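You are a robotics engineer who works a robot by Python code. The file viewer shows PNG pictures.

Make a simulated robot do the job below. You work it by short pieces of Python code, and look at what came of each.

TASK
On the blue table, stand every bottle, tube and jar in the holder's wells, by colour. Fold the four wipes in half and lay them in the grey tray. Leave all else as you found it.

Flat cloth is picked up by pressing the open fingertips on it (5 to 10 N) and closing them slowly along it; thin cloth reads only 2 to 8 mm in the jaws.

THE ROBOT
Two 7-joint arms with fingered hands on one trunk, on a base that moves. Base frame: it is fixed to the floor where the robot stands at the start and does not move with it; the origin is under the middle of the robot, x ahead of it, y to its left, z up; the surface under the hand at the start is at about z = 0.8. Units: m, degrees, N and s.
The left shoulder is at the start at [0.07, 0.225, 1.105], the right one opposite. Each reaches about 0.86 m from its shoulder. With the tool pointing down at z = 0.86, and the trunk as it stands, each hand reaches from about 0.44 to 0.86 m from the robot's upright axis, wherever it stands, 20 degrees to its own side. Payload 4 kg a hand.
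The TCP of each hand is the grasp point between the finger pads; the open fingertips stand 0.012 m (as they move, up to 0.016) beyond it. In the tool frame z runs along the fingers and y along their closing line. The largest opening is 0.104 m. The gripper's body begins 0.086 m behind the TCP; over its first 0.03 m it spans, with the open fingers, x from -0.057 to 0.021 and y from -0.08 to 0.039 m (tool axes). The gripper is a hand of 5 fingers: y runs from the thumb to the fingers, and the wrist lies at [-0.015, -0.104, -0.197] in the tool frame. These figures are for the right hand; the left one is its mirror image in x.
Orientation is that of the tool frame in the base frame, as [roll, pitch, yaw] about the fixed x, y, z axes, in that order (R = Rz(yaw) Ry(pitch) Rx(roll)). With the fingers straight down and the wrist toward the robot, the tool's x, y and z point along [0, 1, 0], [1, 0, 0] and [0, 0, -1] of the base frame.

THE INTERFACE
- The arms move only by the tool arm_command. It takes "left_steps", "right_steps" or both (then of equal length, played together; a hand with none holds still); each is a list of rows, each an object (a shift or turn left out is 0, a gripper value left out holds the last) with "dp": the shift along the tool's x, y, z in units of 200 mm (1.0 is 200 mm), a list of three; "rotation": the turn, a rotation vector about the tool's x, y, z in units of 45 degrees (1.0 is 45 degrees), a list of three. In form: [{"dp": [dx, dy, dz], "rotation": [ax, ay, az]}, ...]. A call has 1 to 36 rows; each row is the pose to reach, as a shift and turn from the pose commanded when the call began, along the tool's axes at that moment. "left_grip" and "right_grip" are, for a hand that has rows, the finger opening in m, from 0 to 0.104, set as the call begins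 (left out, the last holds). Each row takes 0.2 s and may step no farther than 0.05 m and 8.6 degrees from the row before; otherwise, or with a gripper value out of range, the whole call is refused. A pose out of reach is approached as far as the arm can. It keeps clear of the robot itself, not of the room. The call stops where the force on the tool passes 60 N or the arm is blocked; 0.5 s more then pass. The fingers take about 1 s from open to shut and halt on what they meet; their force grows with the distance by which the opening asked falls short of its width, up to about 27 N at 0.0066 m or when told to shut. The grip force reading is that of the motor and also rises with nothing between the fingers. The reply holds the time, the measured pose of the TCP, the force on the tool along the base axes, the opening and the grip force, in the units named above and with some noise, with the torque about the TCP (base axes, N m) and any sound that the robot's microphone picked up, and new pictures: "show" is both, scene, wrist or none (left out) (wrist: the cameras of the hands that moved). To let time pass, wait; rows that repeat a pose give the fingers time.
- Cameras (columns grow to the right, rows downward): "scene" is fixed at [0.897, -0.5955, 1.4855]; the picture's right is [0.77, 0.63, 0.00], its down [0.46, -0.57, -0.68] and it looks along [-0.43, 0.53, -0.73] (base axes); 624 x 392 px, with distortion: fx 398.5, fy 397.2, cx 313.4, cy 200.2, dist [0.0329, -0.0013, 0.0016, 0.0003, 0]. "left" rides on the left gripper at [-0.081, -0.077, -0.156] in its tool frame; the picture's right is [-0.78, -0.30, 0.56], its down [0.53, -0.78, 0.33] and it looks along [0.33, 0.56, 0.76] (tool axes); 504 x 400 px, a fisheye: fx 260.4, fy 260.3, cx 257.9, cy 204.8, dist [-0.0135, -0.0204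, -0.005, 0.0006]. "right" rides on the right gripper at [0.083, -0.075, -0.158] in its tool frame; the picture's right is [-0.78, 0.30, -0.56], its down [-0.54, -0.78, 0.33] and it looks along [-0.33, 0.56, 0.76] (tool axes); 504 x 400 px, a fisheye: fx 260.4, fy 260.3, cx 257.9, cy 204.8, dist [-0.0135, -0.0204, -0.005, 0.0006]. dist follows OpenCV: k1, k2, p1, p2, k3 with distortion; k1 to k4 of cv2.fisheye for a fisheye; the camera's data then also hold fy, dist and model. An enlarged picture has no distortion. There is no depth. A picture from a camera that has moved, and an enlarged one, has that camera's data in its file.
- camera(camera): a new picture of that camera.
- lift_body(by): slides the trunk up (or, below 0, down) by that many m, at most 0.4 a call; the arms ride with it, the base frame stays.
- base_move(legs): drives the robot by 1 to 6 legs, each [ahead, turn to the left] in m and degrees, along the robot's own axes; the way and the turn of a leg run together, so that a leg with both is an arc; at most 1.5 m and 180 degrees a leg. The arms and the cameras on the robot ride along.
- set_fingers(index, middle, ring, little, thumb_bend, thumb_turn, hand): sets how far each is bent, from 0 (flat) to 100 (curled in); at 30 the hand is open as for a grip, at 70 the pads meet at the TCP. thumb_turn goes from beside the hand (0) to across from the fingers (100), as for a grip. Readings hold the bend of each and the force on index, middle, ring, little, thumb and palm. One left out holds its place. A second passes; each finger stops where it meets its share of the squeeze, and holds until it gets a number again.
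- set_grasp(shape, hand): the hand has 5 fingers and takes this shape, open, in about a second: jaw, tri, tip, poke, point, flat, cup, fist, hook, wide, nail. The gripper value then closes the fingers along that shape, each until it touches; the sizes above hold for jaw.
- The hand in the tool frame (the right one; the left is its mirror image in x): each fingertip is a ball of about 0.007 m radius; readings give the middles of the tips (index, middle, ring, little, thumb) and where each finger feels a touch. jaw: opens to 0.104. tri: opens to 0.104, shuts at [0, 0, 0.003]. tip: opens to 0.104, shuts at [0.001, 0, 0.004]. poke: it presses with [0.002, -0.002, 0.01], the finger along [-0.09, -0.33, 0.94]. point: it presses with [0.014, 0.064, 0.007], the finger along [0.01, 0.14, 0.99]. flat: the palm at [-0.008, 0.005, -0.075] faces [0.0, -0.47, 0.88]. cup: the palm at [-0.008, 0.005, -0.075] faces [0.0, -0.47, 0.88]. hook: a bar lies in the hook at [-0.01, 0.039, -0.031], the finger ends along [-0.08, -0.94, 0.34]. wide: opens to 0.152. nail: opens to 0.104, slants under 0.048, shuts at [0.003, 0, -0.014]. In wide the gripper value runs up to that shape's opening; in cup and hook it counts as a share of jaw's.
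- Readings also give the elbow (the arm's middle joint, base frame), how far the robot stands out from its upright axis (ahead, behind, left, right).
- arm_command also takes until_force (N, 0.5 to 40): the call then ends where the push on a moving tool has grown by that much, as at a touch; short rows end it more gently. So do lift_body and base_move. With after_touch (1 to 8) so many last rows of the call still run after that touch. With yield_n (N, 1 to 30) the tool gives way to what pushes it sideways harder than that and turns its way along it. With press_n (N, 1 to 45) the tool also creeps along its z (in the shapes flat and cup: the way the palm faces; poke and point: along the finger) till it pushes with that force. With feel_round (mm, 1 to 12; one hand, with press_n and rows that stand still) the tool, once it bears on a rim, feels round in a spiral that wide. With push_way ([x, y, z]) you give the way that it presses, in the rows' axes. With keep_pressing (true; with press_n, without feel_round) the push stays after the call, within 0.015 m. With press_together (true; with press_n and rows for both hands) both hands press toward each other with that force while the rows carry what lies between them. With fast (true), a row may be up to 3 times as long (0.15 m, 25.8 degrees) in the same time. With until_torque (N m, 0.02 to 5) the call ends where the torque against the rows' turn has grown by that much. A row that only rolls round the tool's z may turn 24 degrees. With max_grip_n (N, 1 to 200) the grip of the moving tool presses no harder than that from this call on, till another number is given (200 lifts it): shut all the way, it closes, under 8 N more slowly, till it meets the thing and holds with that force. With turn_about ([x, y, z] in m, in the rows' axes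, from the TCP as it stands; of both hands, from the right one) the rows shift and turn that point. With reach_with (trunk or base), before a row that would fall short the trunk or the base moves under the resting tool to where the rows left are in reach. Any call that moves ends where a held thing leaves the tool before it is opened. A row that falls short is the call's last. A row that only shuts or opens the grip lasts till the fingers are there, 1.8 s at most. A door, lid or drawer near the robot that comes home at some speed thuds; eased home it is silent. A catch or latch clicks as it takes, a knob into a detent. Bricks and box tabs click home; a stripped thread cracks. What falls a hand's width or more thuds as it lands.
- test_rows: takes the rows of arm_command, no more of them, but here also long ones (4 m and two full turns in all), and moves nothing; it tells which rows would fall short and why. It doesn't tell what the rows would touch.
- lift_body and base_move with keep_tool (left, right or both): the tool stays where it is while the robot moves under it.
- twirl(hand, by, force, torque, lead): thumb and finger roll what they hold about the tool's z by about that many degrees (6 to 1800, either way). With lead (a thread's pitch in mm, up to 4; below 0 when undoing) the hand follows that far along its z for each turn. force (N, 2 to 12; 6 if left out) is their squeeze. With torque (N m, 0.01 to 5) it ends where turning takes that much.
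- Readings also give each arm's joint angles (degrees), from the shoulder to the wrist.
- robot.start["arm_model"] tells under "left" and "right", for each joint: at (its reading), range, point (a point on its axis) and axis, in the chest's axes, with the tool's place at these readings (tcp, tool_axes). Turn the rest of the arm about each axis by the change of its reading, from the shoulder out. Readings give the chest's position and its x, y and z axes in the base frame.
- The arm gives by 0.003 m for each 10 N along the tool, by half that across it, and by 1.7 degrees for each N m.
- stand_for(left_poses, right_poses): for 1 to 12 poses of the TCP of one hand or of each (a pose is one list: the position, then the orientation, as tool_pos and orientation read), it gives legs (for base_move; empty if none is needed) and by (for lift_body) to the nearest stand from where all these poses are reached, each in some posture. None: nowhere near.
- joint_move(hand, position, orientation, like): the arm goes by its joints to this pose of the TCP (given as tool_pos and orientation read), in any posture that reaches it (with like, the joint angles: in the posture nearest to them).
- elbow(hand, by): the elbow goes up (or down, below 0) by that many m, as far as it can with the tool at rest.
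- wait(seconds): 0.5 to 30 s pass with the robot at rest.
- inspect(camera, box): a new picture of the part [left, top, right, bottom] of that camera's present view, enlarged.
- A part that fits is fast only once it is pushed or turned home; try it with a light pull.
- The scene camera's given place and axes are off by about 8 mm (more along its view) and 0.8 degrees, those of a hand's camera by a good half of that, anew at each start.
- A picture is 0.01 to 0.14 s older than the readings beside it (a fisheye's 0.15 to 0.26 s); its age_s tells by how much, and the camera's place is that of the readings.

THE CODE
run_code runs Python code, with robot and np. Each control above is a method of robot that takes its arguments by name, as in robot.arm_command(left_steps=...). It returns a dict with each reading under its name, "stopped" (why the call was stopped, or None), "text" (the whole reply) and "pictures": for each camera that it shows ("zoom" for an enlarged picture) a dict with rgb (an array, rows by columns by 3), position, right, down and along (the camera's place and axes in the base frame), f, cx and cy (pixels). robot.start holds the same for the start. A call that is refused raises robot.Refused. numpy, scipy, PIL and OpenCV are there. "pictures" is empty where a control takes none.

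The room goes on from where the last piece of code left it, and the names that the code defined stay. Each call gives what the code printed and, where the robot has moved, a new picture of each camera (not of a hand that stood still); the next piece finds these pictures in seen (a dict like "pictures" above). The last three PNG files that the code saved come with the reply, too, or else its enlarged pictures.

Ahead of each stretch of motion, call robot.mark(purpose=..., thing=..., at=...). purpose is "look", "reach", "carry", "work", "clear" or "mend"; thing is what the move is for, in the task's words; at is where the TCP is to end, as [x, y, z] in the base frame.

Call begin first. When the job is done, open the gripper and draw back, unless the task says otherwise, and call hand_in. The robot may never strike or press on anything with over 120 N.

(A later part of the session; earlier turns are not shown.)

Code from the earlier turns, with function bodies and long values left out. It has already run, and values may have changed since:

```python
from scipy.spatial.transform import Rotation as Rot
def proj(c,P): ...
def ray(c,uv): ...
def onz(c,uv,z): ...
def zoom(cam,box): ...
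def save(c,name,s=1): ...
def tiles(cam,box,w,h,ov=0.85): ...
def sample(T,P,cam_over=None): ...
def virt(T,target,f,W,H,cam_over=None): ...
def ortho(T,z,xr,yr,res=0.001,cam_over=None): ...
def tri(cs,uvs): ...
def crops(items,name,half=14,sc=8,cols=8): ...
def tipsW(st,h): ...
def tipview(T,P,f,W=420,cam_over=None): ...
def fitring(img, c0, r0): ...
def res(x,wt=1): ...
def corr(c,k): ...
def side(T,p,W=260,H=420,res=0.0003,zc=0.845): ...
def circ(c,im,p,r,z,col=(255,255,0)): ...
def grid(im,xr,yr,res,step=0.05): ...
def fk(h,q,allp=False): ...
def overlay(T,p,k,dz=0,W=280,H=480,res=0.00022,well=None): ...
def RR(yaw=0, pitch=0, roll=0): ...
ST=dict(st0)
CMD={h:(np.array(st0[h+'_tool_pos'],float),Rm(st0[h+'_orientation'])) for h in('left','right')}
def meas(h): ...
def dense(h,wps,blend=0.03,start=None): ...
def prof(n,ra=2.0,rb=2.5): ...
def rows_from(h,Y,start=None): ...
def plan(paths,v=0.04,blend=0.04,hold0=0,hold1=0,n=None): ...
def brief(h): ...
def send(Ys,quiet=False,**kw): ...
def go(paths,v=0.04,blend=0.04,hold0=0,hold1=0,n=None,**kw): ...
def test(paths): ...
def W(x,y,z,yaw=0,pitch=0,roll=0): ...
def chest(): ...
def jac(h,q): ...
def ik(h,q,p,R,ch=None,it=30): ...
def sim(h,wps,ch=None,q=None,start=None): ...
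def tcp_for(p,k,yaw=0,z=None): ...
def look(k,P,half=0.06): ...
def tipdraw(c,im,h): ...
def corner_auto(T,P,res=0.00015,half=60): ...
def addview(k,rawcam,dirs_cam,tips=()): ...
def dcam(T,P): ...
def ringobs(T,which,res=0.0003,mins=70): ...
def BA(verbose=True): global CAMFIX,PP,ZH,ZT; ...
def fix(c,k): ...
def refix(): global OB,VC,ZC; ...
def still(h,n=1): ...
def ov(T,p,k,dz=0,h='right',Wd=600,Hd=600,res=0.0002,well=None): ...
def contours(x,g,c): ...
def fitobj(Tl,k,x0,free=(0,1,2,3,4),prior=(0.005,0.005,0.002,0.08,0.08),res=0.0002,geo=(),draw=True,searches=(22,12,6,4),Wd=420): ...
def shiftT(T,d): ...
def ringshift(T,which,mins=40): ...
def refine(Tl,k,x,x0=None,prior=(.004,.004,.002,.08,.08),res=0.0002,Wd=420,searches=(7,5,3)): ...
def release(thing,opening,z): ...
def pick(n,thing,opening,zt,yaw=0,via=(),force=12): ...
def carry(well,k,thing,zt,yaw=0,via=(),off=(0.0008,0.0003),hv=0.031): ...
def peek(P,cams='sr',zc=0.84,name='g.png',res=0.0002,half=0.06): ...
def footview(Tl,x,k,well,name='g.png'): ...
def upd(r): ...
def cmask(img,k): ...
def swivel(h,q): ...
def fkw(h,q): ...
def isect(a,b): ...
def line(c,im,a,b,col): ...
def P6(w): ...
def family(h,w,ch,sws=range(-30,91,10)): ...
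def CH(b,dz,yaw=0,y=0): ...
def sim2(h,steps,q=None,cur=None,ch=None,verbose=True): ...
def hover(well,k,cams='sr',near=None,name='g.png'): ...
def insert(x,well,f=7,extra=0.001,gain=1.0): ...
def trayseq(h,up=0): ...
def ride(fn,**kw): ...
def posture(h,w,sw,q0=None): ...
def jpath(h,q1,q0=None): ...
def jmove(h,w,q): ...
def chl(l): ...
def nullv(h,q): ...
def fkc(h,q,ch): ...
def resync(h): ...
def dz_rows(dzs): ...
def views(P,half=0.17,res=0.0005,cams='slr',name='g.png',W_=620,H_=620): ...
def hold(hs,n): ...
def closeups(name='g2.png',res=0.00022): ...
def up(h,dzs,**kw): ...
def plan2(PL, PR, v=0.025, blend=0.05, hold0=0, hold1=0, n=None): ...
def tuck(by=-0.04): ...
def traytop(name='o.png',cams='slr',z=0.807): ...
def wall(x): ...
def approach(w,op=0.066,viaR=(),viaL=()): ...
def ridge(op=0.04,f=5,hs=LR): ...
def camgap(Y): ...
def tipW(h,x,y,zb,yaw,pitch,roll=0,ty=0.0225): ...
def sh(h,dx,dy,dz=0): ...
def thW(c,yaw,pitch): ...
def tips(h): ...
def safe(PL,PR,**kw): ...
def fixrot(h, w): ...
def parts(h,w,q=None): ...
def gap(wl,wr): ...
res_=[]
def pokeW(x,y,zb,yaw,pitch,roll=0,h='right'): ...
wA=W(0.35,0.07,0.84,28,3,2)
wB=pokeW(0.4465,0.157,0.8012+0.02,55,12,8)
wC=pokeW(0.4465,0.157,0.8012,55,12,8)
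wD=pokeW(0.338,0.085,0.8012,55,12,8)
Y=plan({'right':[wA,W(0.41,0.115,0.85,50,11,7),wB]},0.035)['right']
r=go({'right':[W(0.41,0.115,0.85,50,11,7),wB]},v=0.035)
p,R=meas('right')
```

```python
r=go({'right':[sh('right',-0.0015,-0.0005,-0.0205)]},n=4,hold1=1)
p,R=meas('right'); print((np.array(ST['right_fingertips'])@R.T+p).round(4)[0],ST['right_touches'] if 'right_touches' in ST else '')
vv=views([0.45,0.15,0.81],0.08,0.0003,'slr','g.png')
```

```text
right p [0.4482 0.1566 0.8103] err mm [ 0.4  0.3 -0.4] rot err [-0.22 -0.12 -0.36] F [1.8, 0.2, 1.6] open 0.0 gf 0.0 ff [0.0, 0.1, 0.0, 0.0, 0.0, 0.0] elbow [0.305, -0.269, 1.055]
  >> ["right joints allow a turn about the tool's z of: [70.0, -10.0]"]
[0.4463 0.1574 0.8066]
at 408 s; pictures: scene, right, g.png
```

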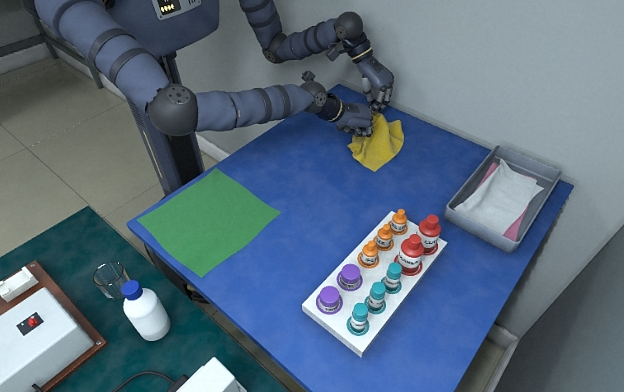

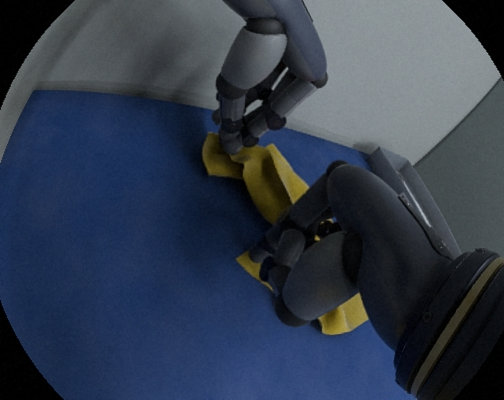

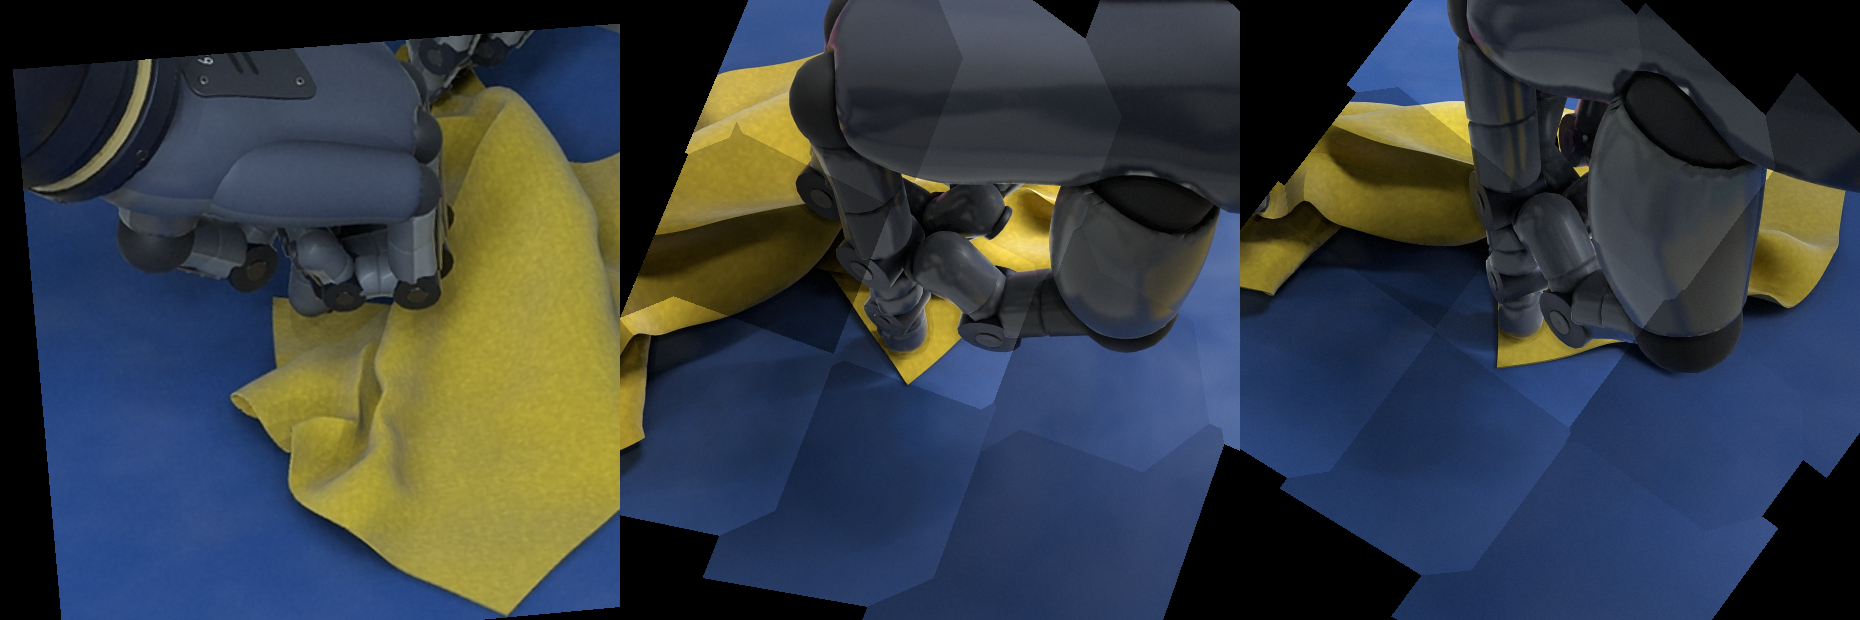

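```python
r=go({'right':[sh('right',-0.085,-0.066,0)]},v=0.012,hold0=3,press_n=4.5)
resync('right')
p,R=meas('right'); print((np.array(ST['right_fingertips'])@R.T+p).round(4)[0])
vv=views([0.45,0.16,0.805],0.2,0.0006,'slr','g.png')
xr=(0.28,0.62);yr=(0.0,0.34)
save(np.hstack([grid(ortho(vv[c][0],0.801,xr,yr,0.00055),xr,yr,0.00055) for c in 'slr']),'o.png')
```

```text
right p [0.3623 0.0903 0.8084] err mm [-0.5  0.  -2.3] rot err [-0.14 -0.18 -0.47] F [2.3, 1.0, 2.9] open 0.0 gf 0.1 ff [1.9, 0.0, 0.0, 0.0, 0.0, 0.0] elbow [0.271, -0.355, 1.016]
  >> ["right joints allow a turn about the tool's z of: [90.0, -120.0]"]
[0.3586 0.0908 0.8068]
at 412 s; pictures: scene, right, g.png, o.png
```

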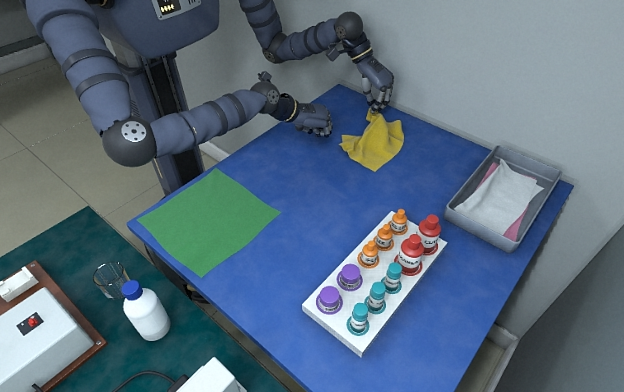

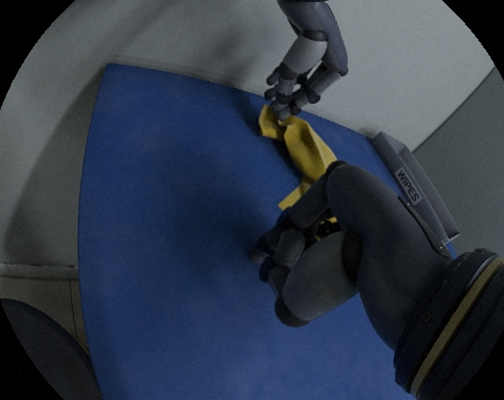

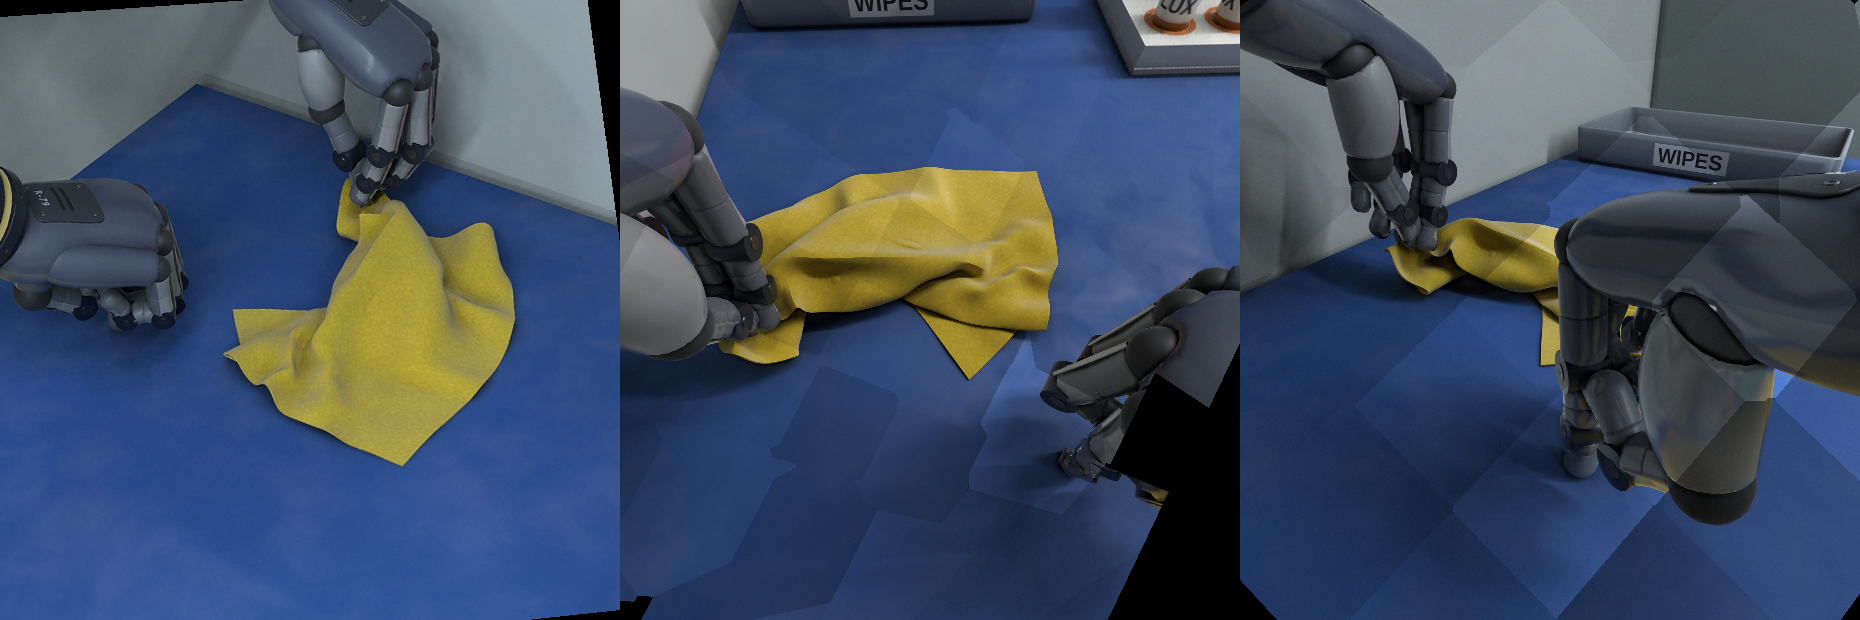

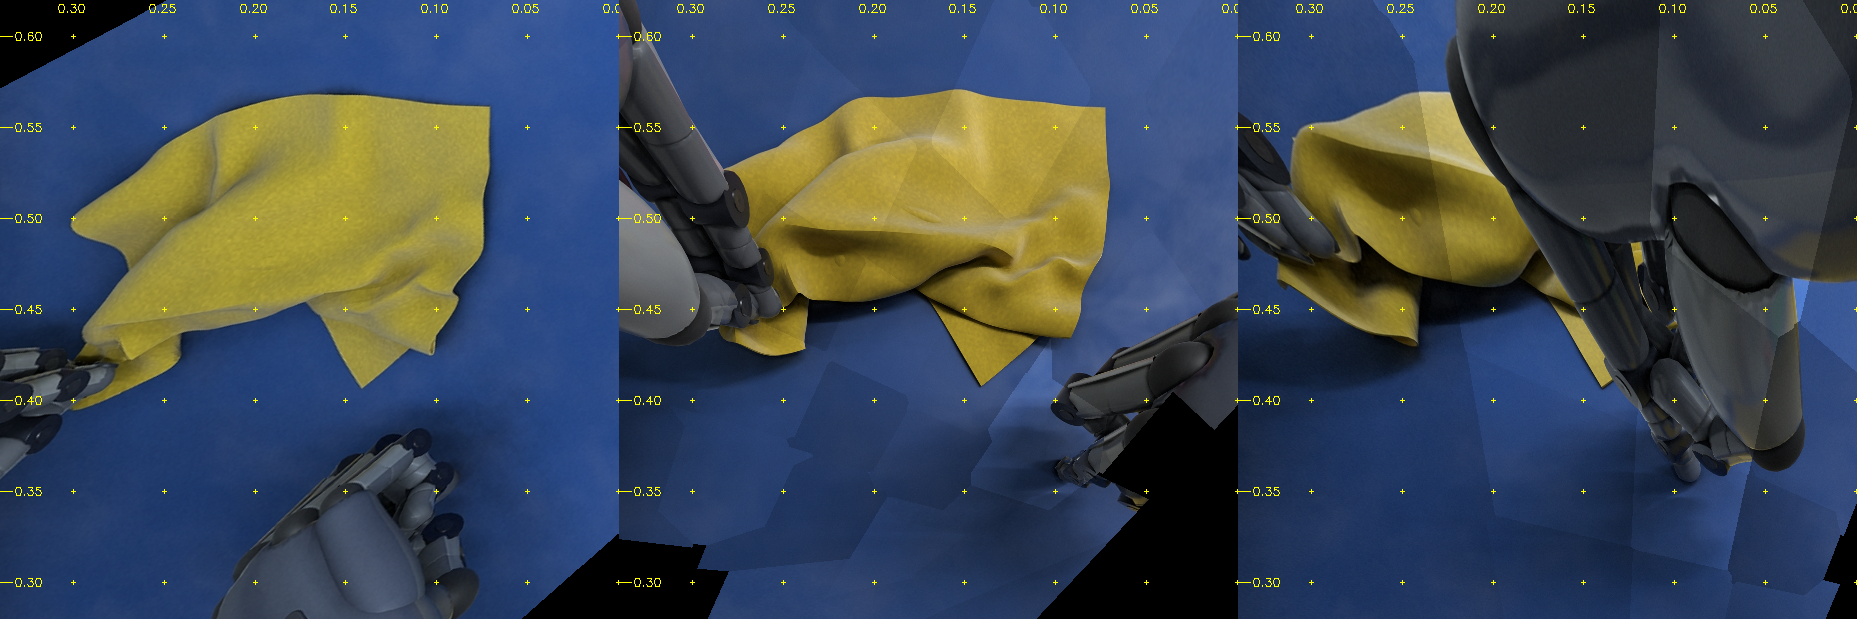

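```python
vv=views([0.46,0.12,0.805],0.08,0.00022,'sl','g.png')
v2=views([0.445,0.245,0.82],0.08,0.00022,'slr','g2.png')
```

```text
at 412 s; pictures: g.png, g2.png
```

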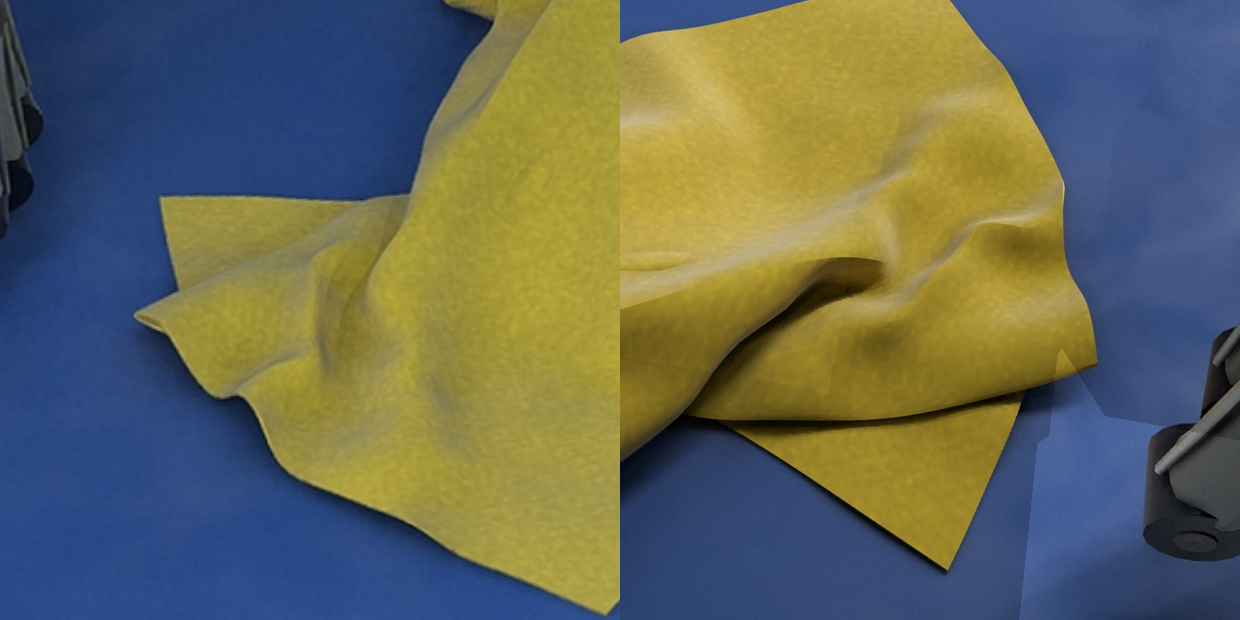

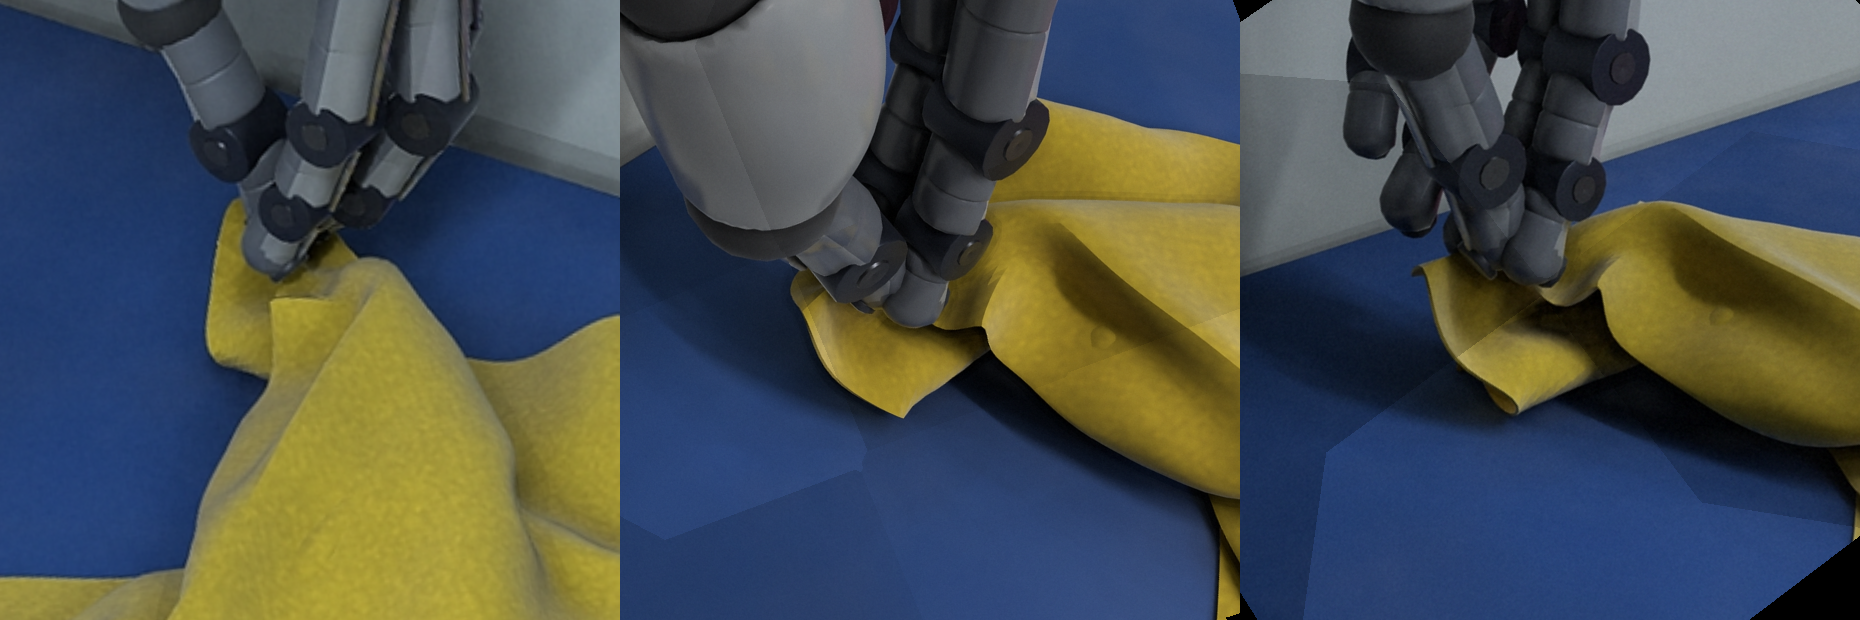

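```python
wB=pokeW(0.4285,0.1385,0.8012+0.012,55,12,8); wC=pokeW(0.4285,0.1385,0.7995,55,12,8)
fixrot('right',None)
r=go({'right':[pokeW(0.372,0.099,0.8012+0.018,55,12,8),wB,wC]},v=0.025,blend=0.015)
r=send(hold(['right'],6),press_n=9); resync('right')
p,R=meas('right'); print((np.array(ST['right_fingertips'])@R.T+p).round(4)[0])
vv=views([0.44,0.13,0.805],0.08,0.0003,'slr','g.png')
```

```text
right p [0.4307 0.1388 0.8093] err mm [-0.6  0.5 -0.2] rot err [0.14 0.24 0.13] F [2.5, 0.0, 1.9] open 0.0 gf 0.0 ff [0.1, 0.0, 0.1, 0.0, 0.0, 0.1] elbow [0.297, -0.294, 1.041]
  >> ["right joints allow a turn about the tool's z of: [80.0, -10.0]"]
right p [0.4303 0.1384 0.8094] err mm [-1.   0.1 -0.1] rot err [0.47 0.02 0.17] F [1.3, -1.7, 10.2] open 0.0 gf 0.0 ff [0.1, 0.1, 0.0, 0.1, 0.0, 0.0] elbow [0.297, -0.294, 1.04]
  >> ["right joints allow a turn about the tool's z of: [70.0, -10.0]"]
[0.4288 0.1404 0.8067]
at 415 s; pictures: scene, right, g.png
```

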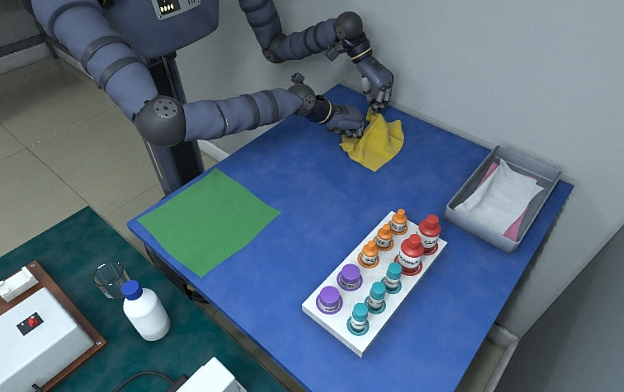

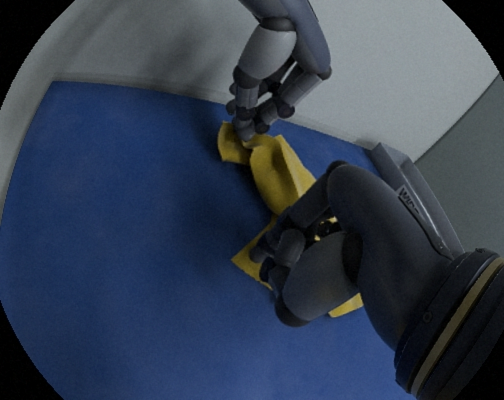

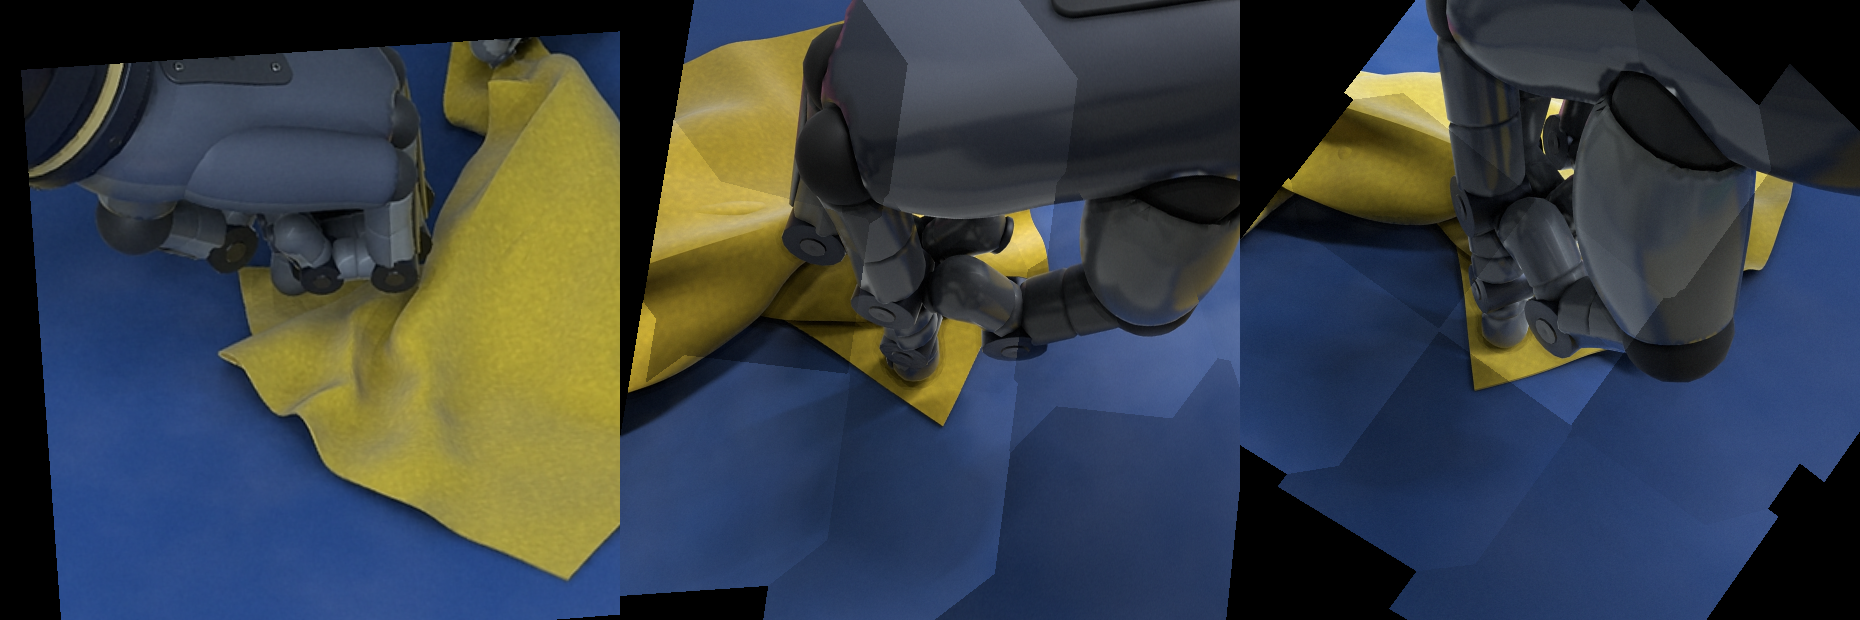

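```python
r=go({'right':[sh('right',-0.072,-0.02,0)]},v=0.008,press_n=9)
resync('right')
p,R=meas('right'); print((np.array(ST['right_fingertips'])@R.T+p).round(4)[0]); brief('left')
vv=views([0.45,0.16,0.805],0.2,0.0006,'slr','g.png')
xr=(0.28,0.62);yr=(0.0,0.34)
save(np.hstack([grid(ortho(vv[c][0],0.801,xr,yr,0.00055),xr,yr,0.00055) for c in 'slr']),'o.png')
```

```text
right p [0.3608 0.1183 0.809 ] err mm [ 2.5 -0.1 -0.4] rot err [ 0.28 -0.09  0.39] F [5.1, 0.7, 7.2] open 0.0 gf 0.1 ff [0.1, 0.0, 0.0, 0.0, 0.1, 0.1] elbow [0.27, -0.329, 1.007]
  >> ["right joints allow a turn about the tool's z of: [70.0, -20.0]"]
[0.3568 0.1186 0.8065]
left p [0.4342 0.248  0.8402] err mm [ 0.2 -0.3  0.1] rot err [0. 0. 0.] F [0.7, 1.5, -1.7] open 0.0 gf 25.4 ff [0.0, 0.0, 0.1, 0.0, 0.0, 0.1] elbow [0.054, 0.271, 0.892]
at 418 s; pictures: scene, right, g.png, o.png
```

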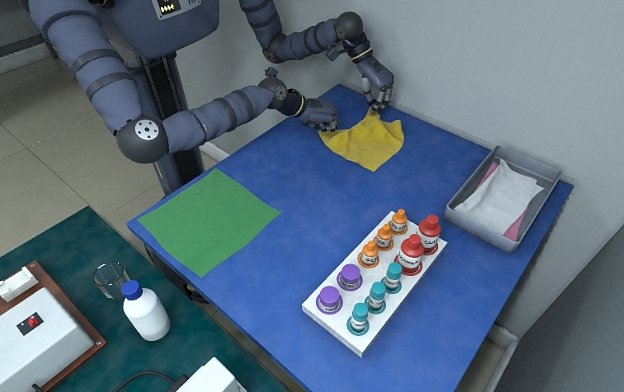

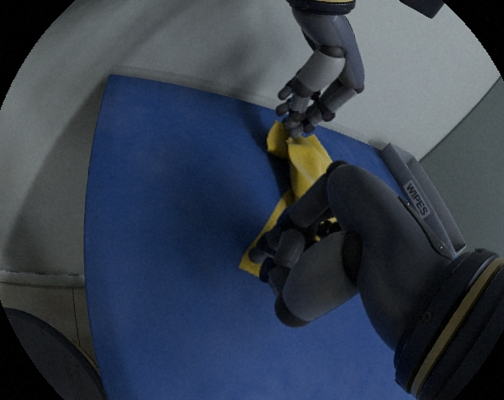

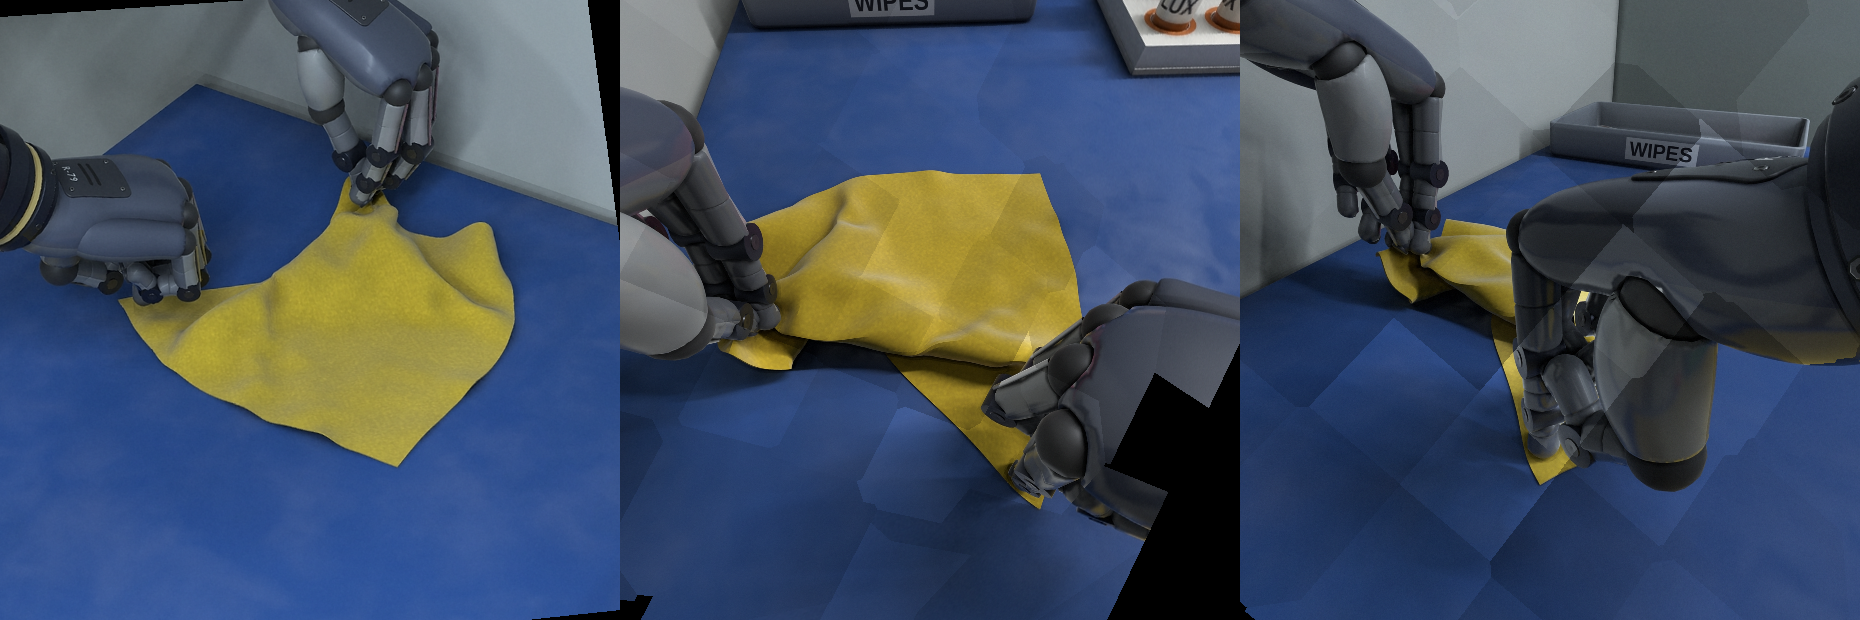

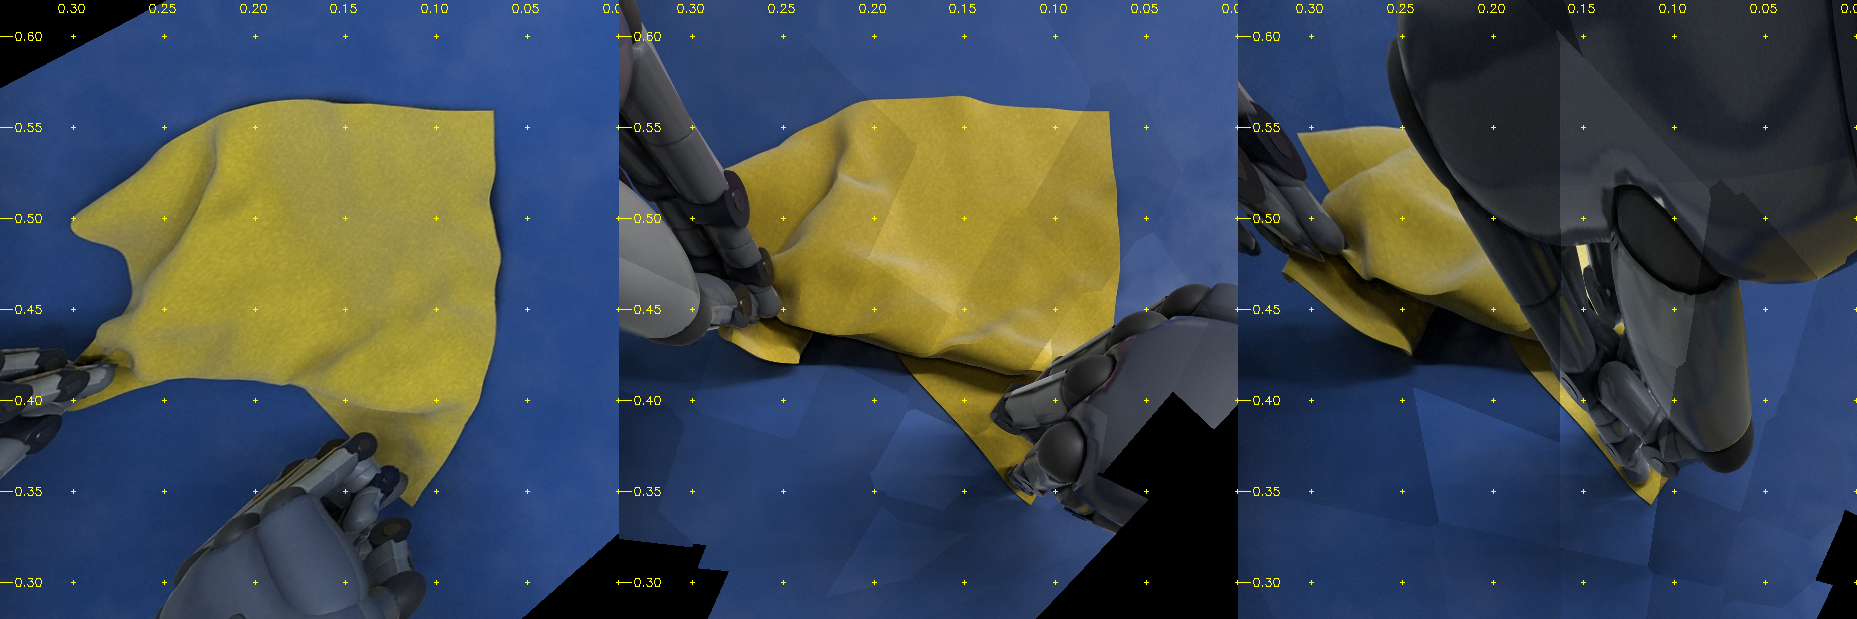

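```python
for lw in (CMD['left'],W(0.434,0.253,0.838,0,0,-5),W(0.434,0.253,0.838,2,8,-5),W(0.434,0.253,0.838,2,-8,0)):
    print([ (yaw,float(gap(lw,W(0.436,0.09,0.816,yaw,0,0))[0][0])) for yaw in (0,5,10,15,20,25)], gap(lw,W(0.436,0.09,0.816,10,0,0))[0])
    sim2('left',[lw])
vv=views([0.43,0.11,0.805],0.08,0.00025,'sl','g.png')
print(ST['right_finger bends'] if 'right_finger bends' in ST else [k for k in ST if 'right' in k])
```

```text
[(0, -0.014), (5, -0.015), (10, -0.012), (15, -0.007), (20, -0.0), (25, 0.007)] (np.float64(-0.012), 'cam', 'cam')
[0.434 0.248 0.84 ] q [  5  17   4 117  15 -84   5] sw 18 e 0.000 elb [0.05 0.27 0.89] wall 0.043 tab 0.044 chest 0.085 lim 27
[(0, -0.009), (5, -0.006), (10, -0.0), (15, 0.007), (20, 0.015), (25, 0.024)] (np.float64(-0.0), 'cam', 'cam')
[0.434 0.253 0.838] q [  4  18   8 114  24 -83   3] sw 19 e 0.000 elb [0.05 0.28 0.89] wall 0.033 tab 0.045 chest 0.087 lim 29
[(0, -0.012), (5, -0.013), (10, -0.011), (15, -0.006), (20, 0.002), (25, 0.01)] (np.float64(-0.011), 'cam', 'cam')
[0.434 0.253 0.838] q [ -1  16  10 118  22 -73   3] sw 19 e 0.000 elb [0.02 0.27 0.89] wall 0.038 tab 0.040 chest 0.084 lim 26
[(0, -0.001), (5, 0.004), (10, 0.009), (15, 0.015), (20, 0.022), (25, 0.03)] (np.float64(0.009), 'cam', 'cam')
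[0.434 0.253 0.838] q [ 10  18   3 112  17 -93   5] sw 19 e 0.000 elb [0.08 0.28 0.9 ] wall 0.036 tab 0.048 chest 0.087 lim 22
['right_tool_pos', 'right_orientation', 'right_contact_force', 'right_wrist_torque', 'right_opening', 'right_gripper_force', 'right_shape', 'right_bend', 'right_finger forces', 'right_fingertips', 'right_joint angles', 'right_elbow', "right joints allow a turn about the tool's z of", 'right_mean force', 'right_touch', 'stopped in row 2 (right hand)', 'stopped in row 1 (right hand)', 'stopped in row 3 (right hand)']
at 418 s; pictures: g.png
```

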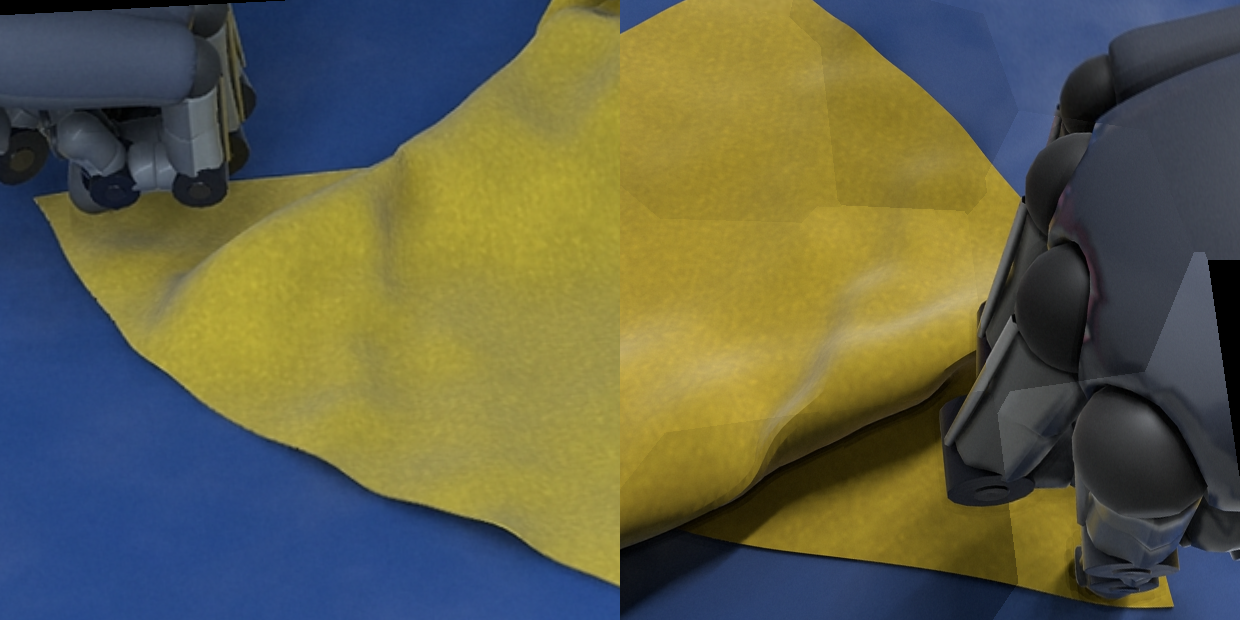

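```python
r=go({'right':[sh('right',-0.009,-0.032,0)]},v=0.008,press_n=9)
fixrot('right',None)
r=go({'right':[W(0.352,0.08,0.845,40,8,5)]},v=0.03)
r=upd(robot.set_grasp(shape='jaw',hand='right')); print(r['stopped'],ST['right_fingertips'],ST['right_bend'])
vv=views([0.45,0.16,0.805],0.2,0.0006,'slr','g.png')
xr=(0.28,0.62);yr=(0.0,0.34)
save(np.hstack([grid(ortho(vv[c][0],0.801,xr,yr,0.00055),xr,yr,0.00055) for c in 'slr']),'o.png')
```

```text
right p [0.3495 0.0898 0.8091] err mm [-2.3  3.5  0.1] rot err [0.61 0.05 0.66] F [2.2, 6.1, 8.0] open 0.0 gf 0.1 ff [0.2, 0.0, 0.0, 0.0, 0.0, 0.1] elbow [0.261, -0.36, 1.006]
  >> ["right joints allow a turn about the tool's z of: [80.0, -30.0]"]
right p [0.3527 0.0762 0.8406] err mm [ 0.7 -3.8 -4.4] rot err [-0.55  0.1  -0.16] F [1.6, 0.1, 0.6] open 0.0 gf 0.0 ff [0.1, 0.0, 0.0, 0.0, 0.1, 0.1] elbow [0.257, -0.34, 0.994]
  >> ["right joints allow a turn about the tool's z of: [70.0, -50.0]"]
None [[0.0033, 0.0556, 0.0042], [-0.011, 0.0512, 0.0039], [-0.028, 0.0544, 0.001], [-0.0433, 0.0479, -0.0146], [-0.0002, -0.0566, 0.0019]] [33.0, 36.0, 33.0, 41.0, 33.0, 97.0]
at 422 s; pictures: scene, right, g.png, o.png
```

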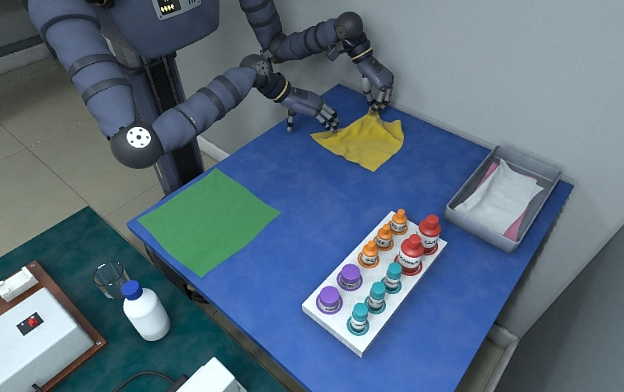

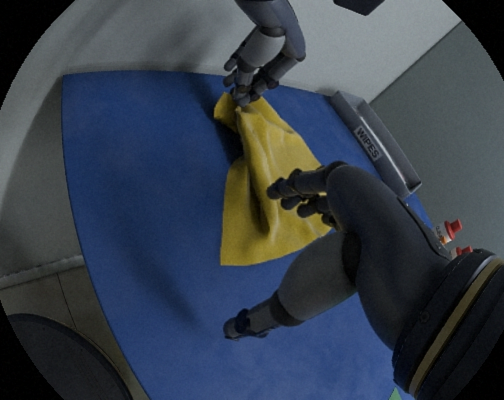

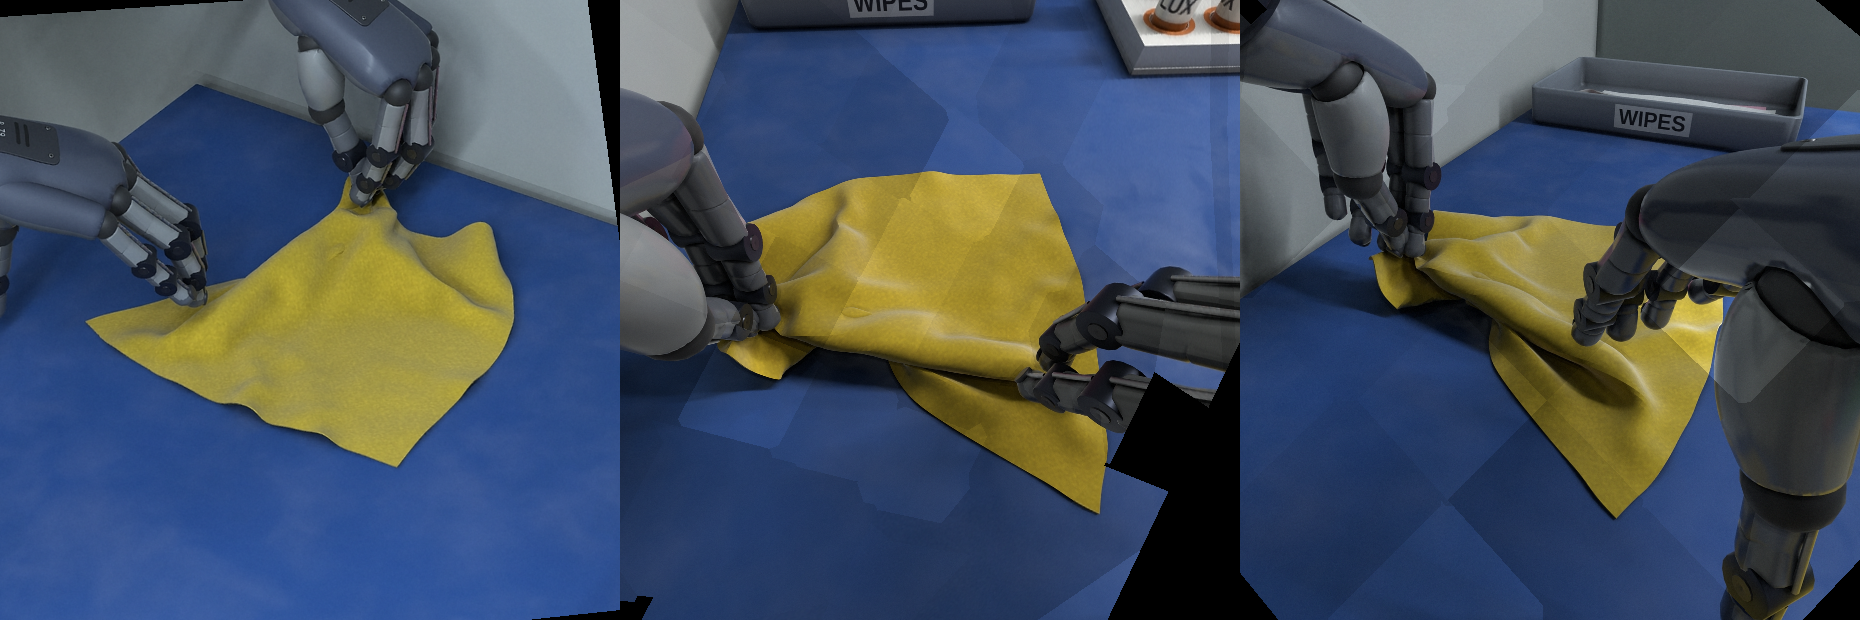

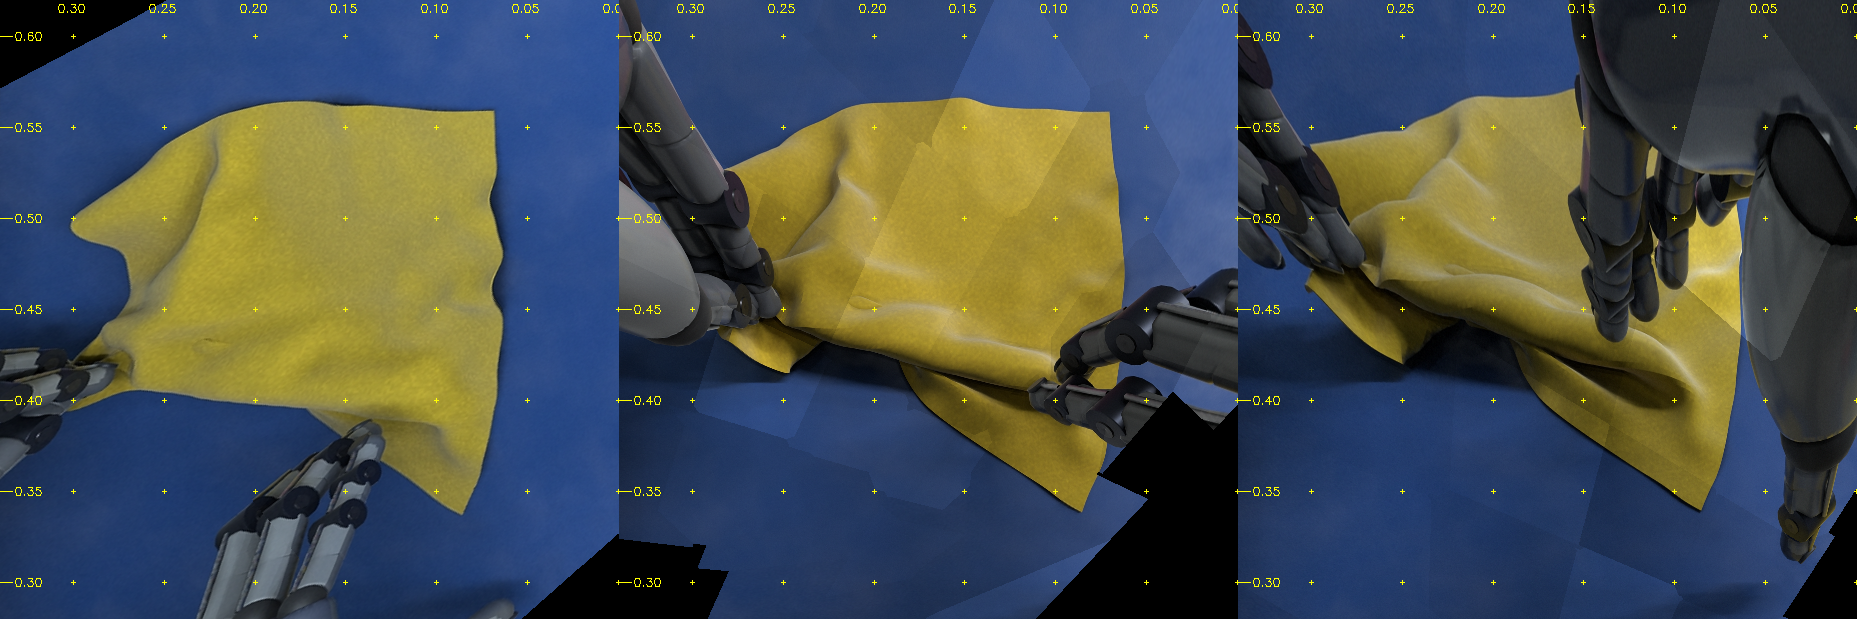

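```python
vv=views([0.435,0.205,0.815],0.06,0.00016,'slr','g.png')
save(np.hstack([(255*(vv[c][1]['rgb']/255.)**0.6).astype(np.uint8) for c in 'slr']),'g.png')
```

```text
at 422 s; pictures: g.png
```

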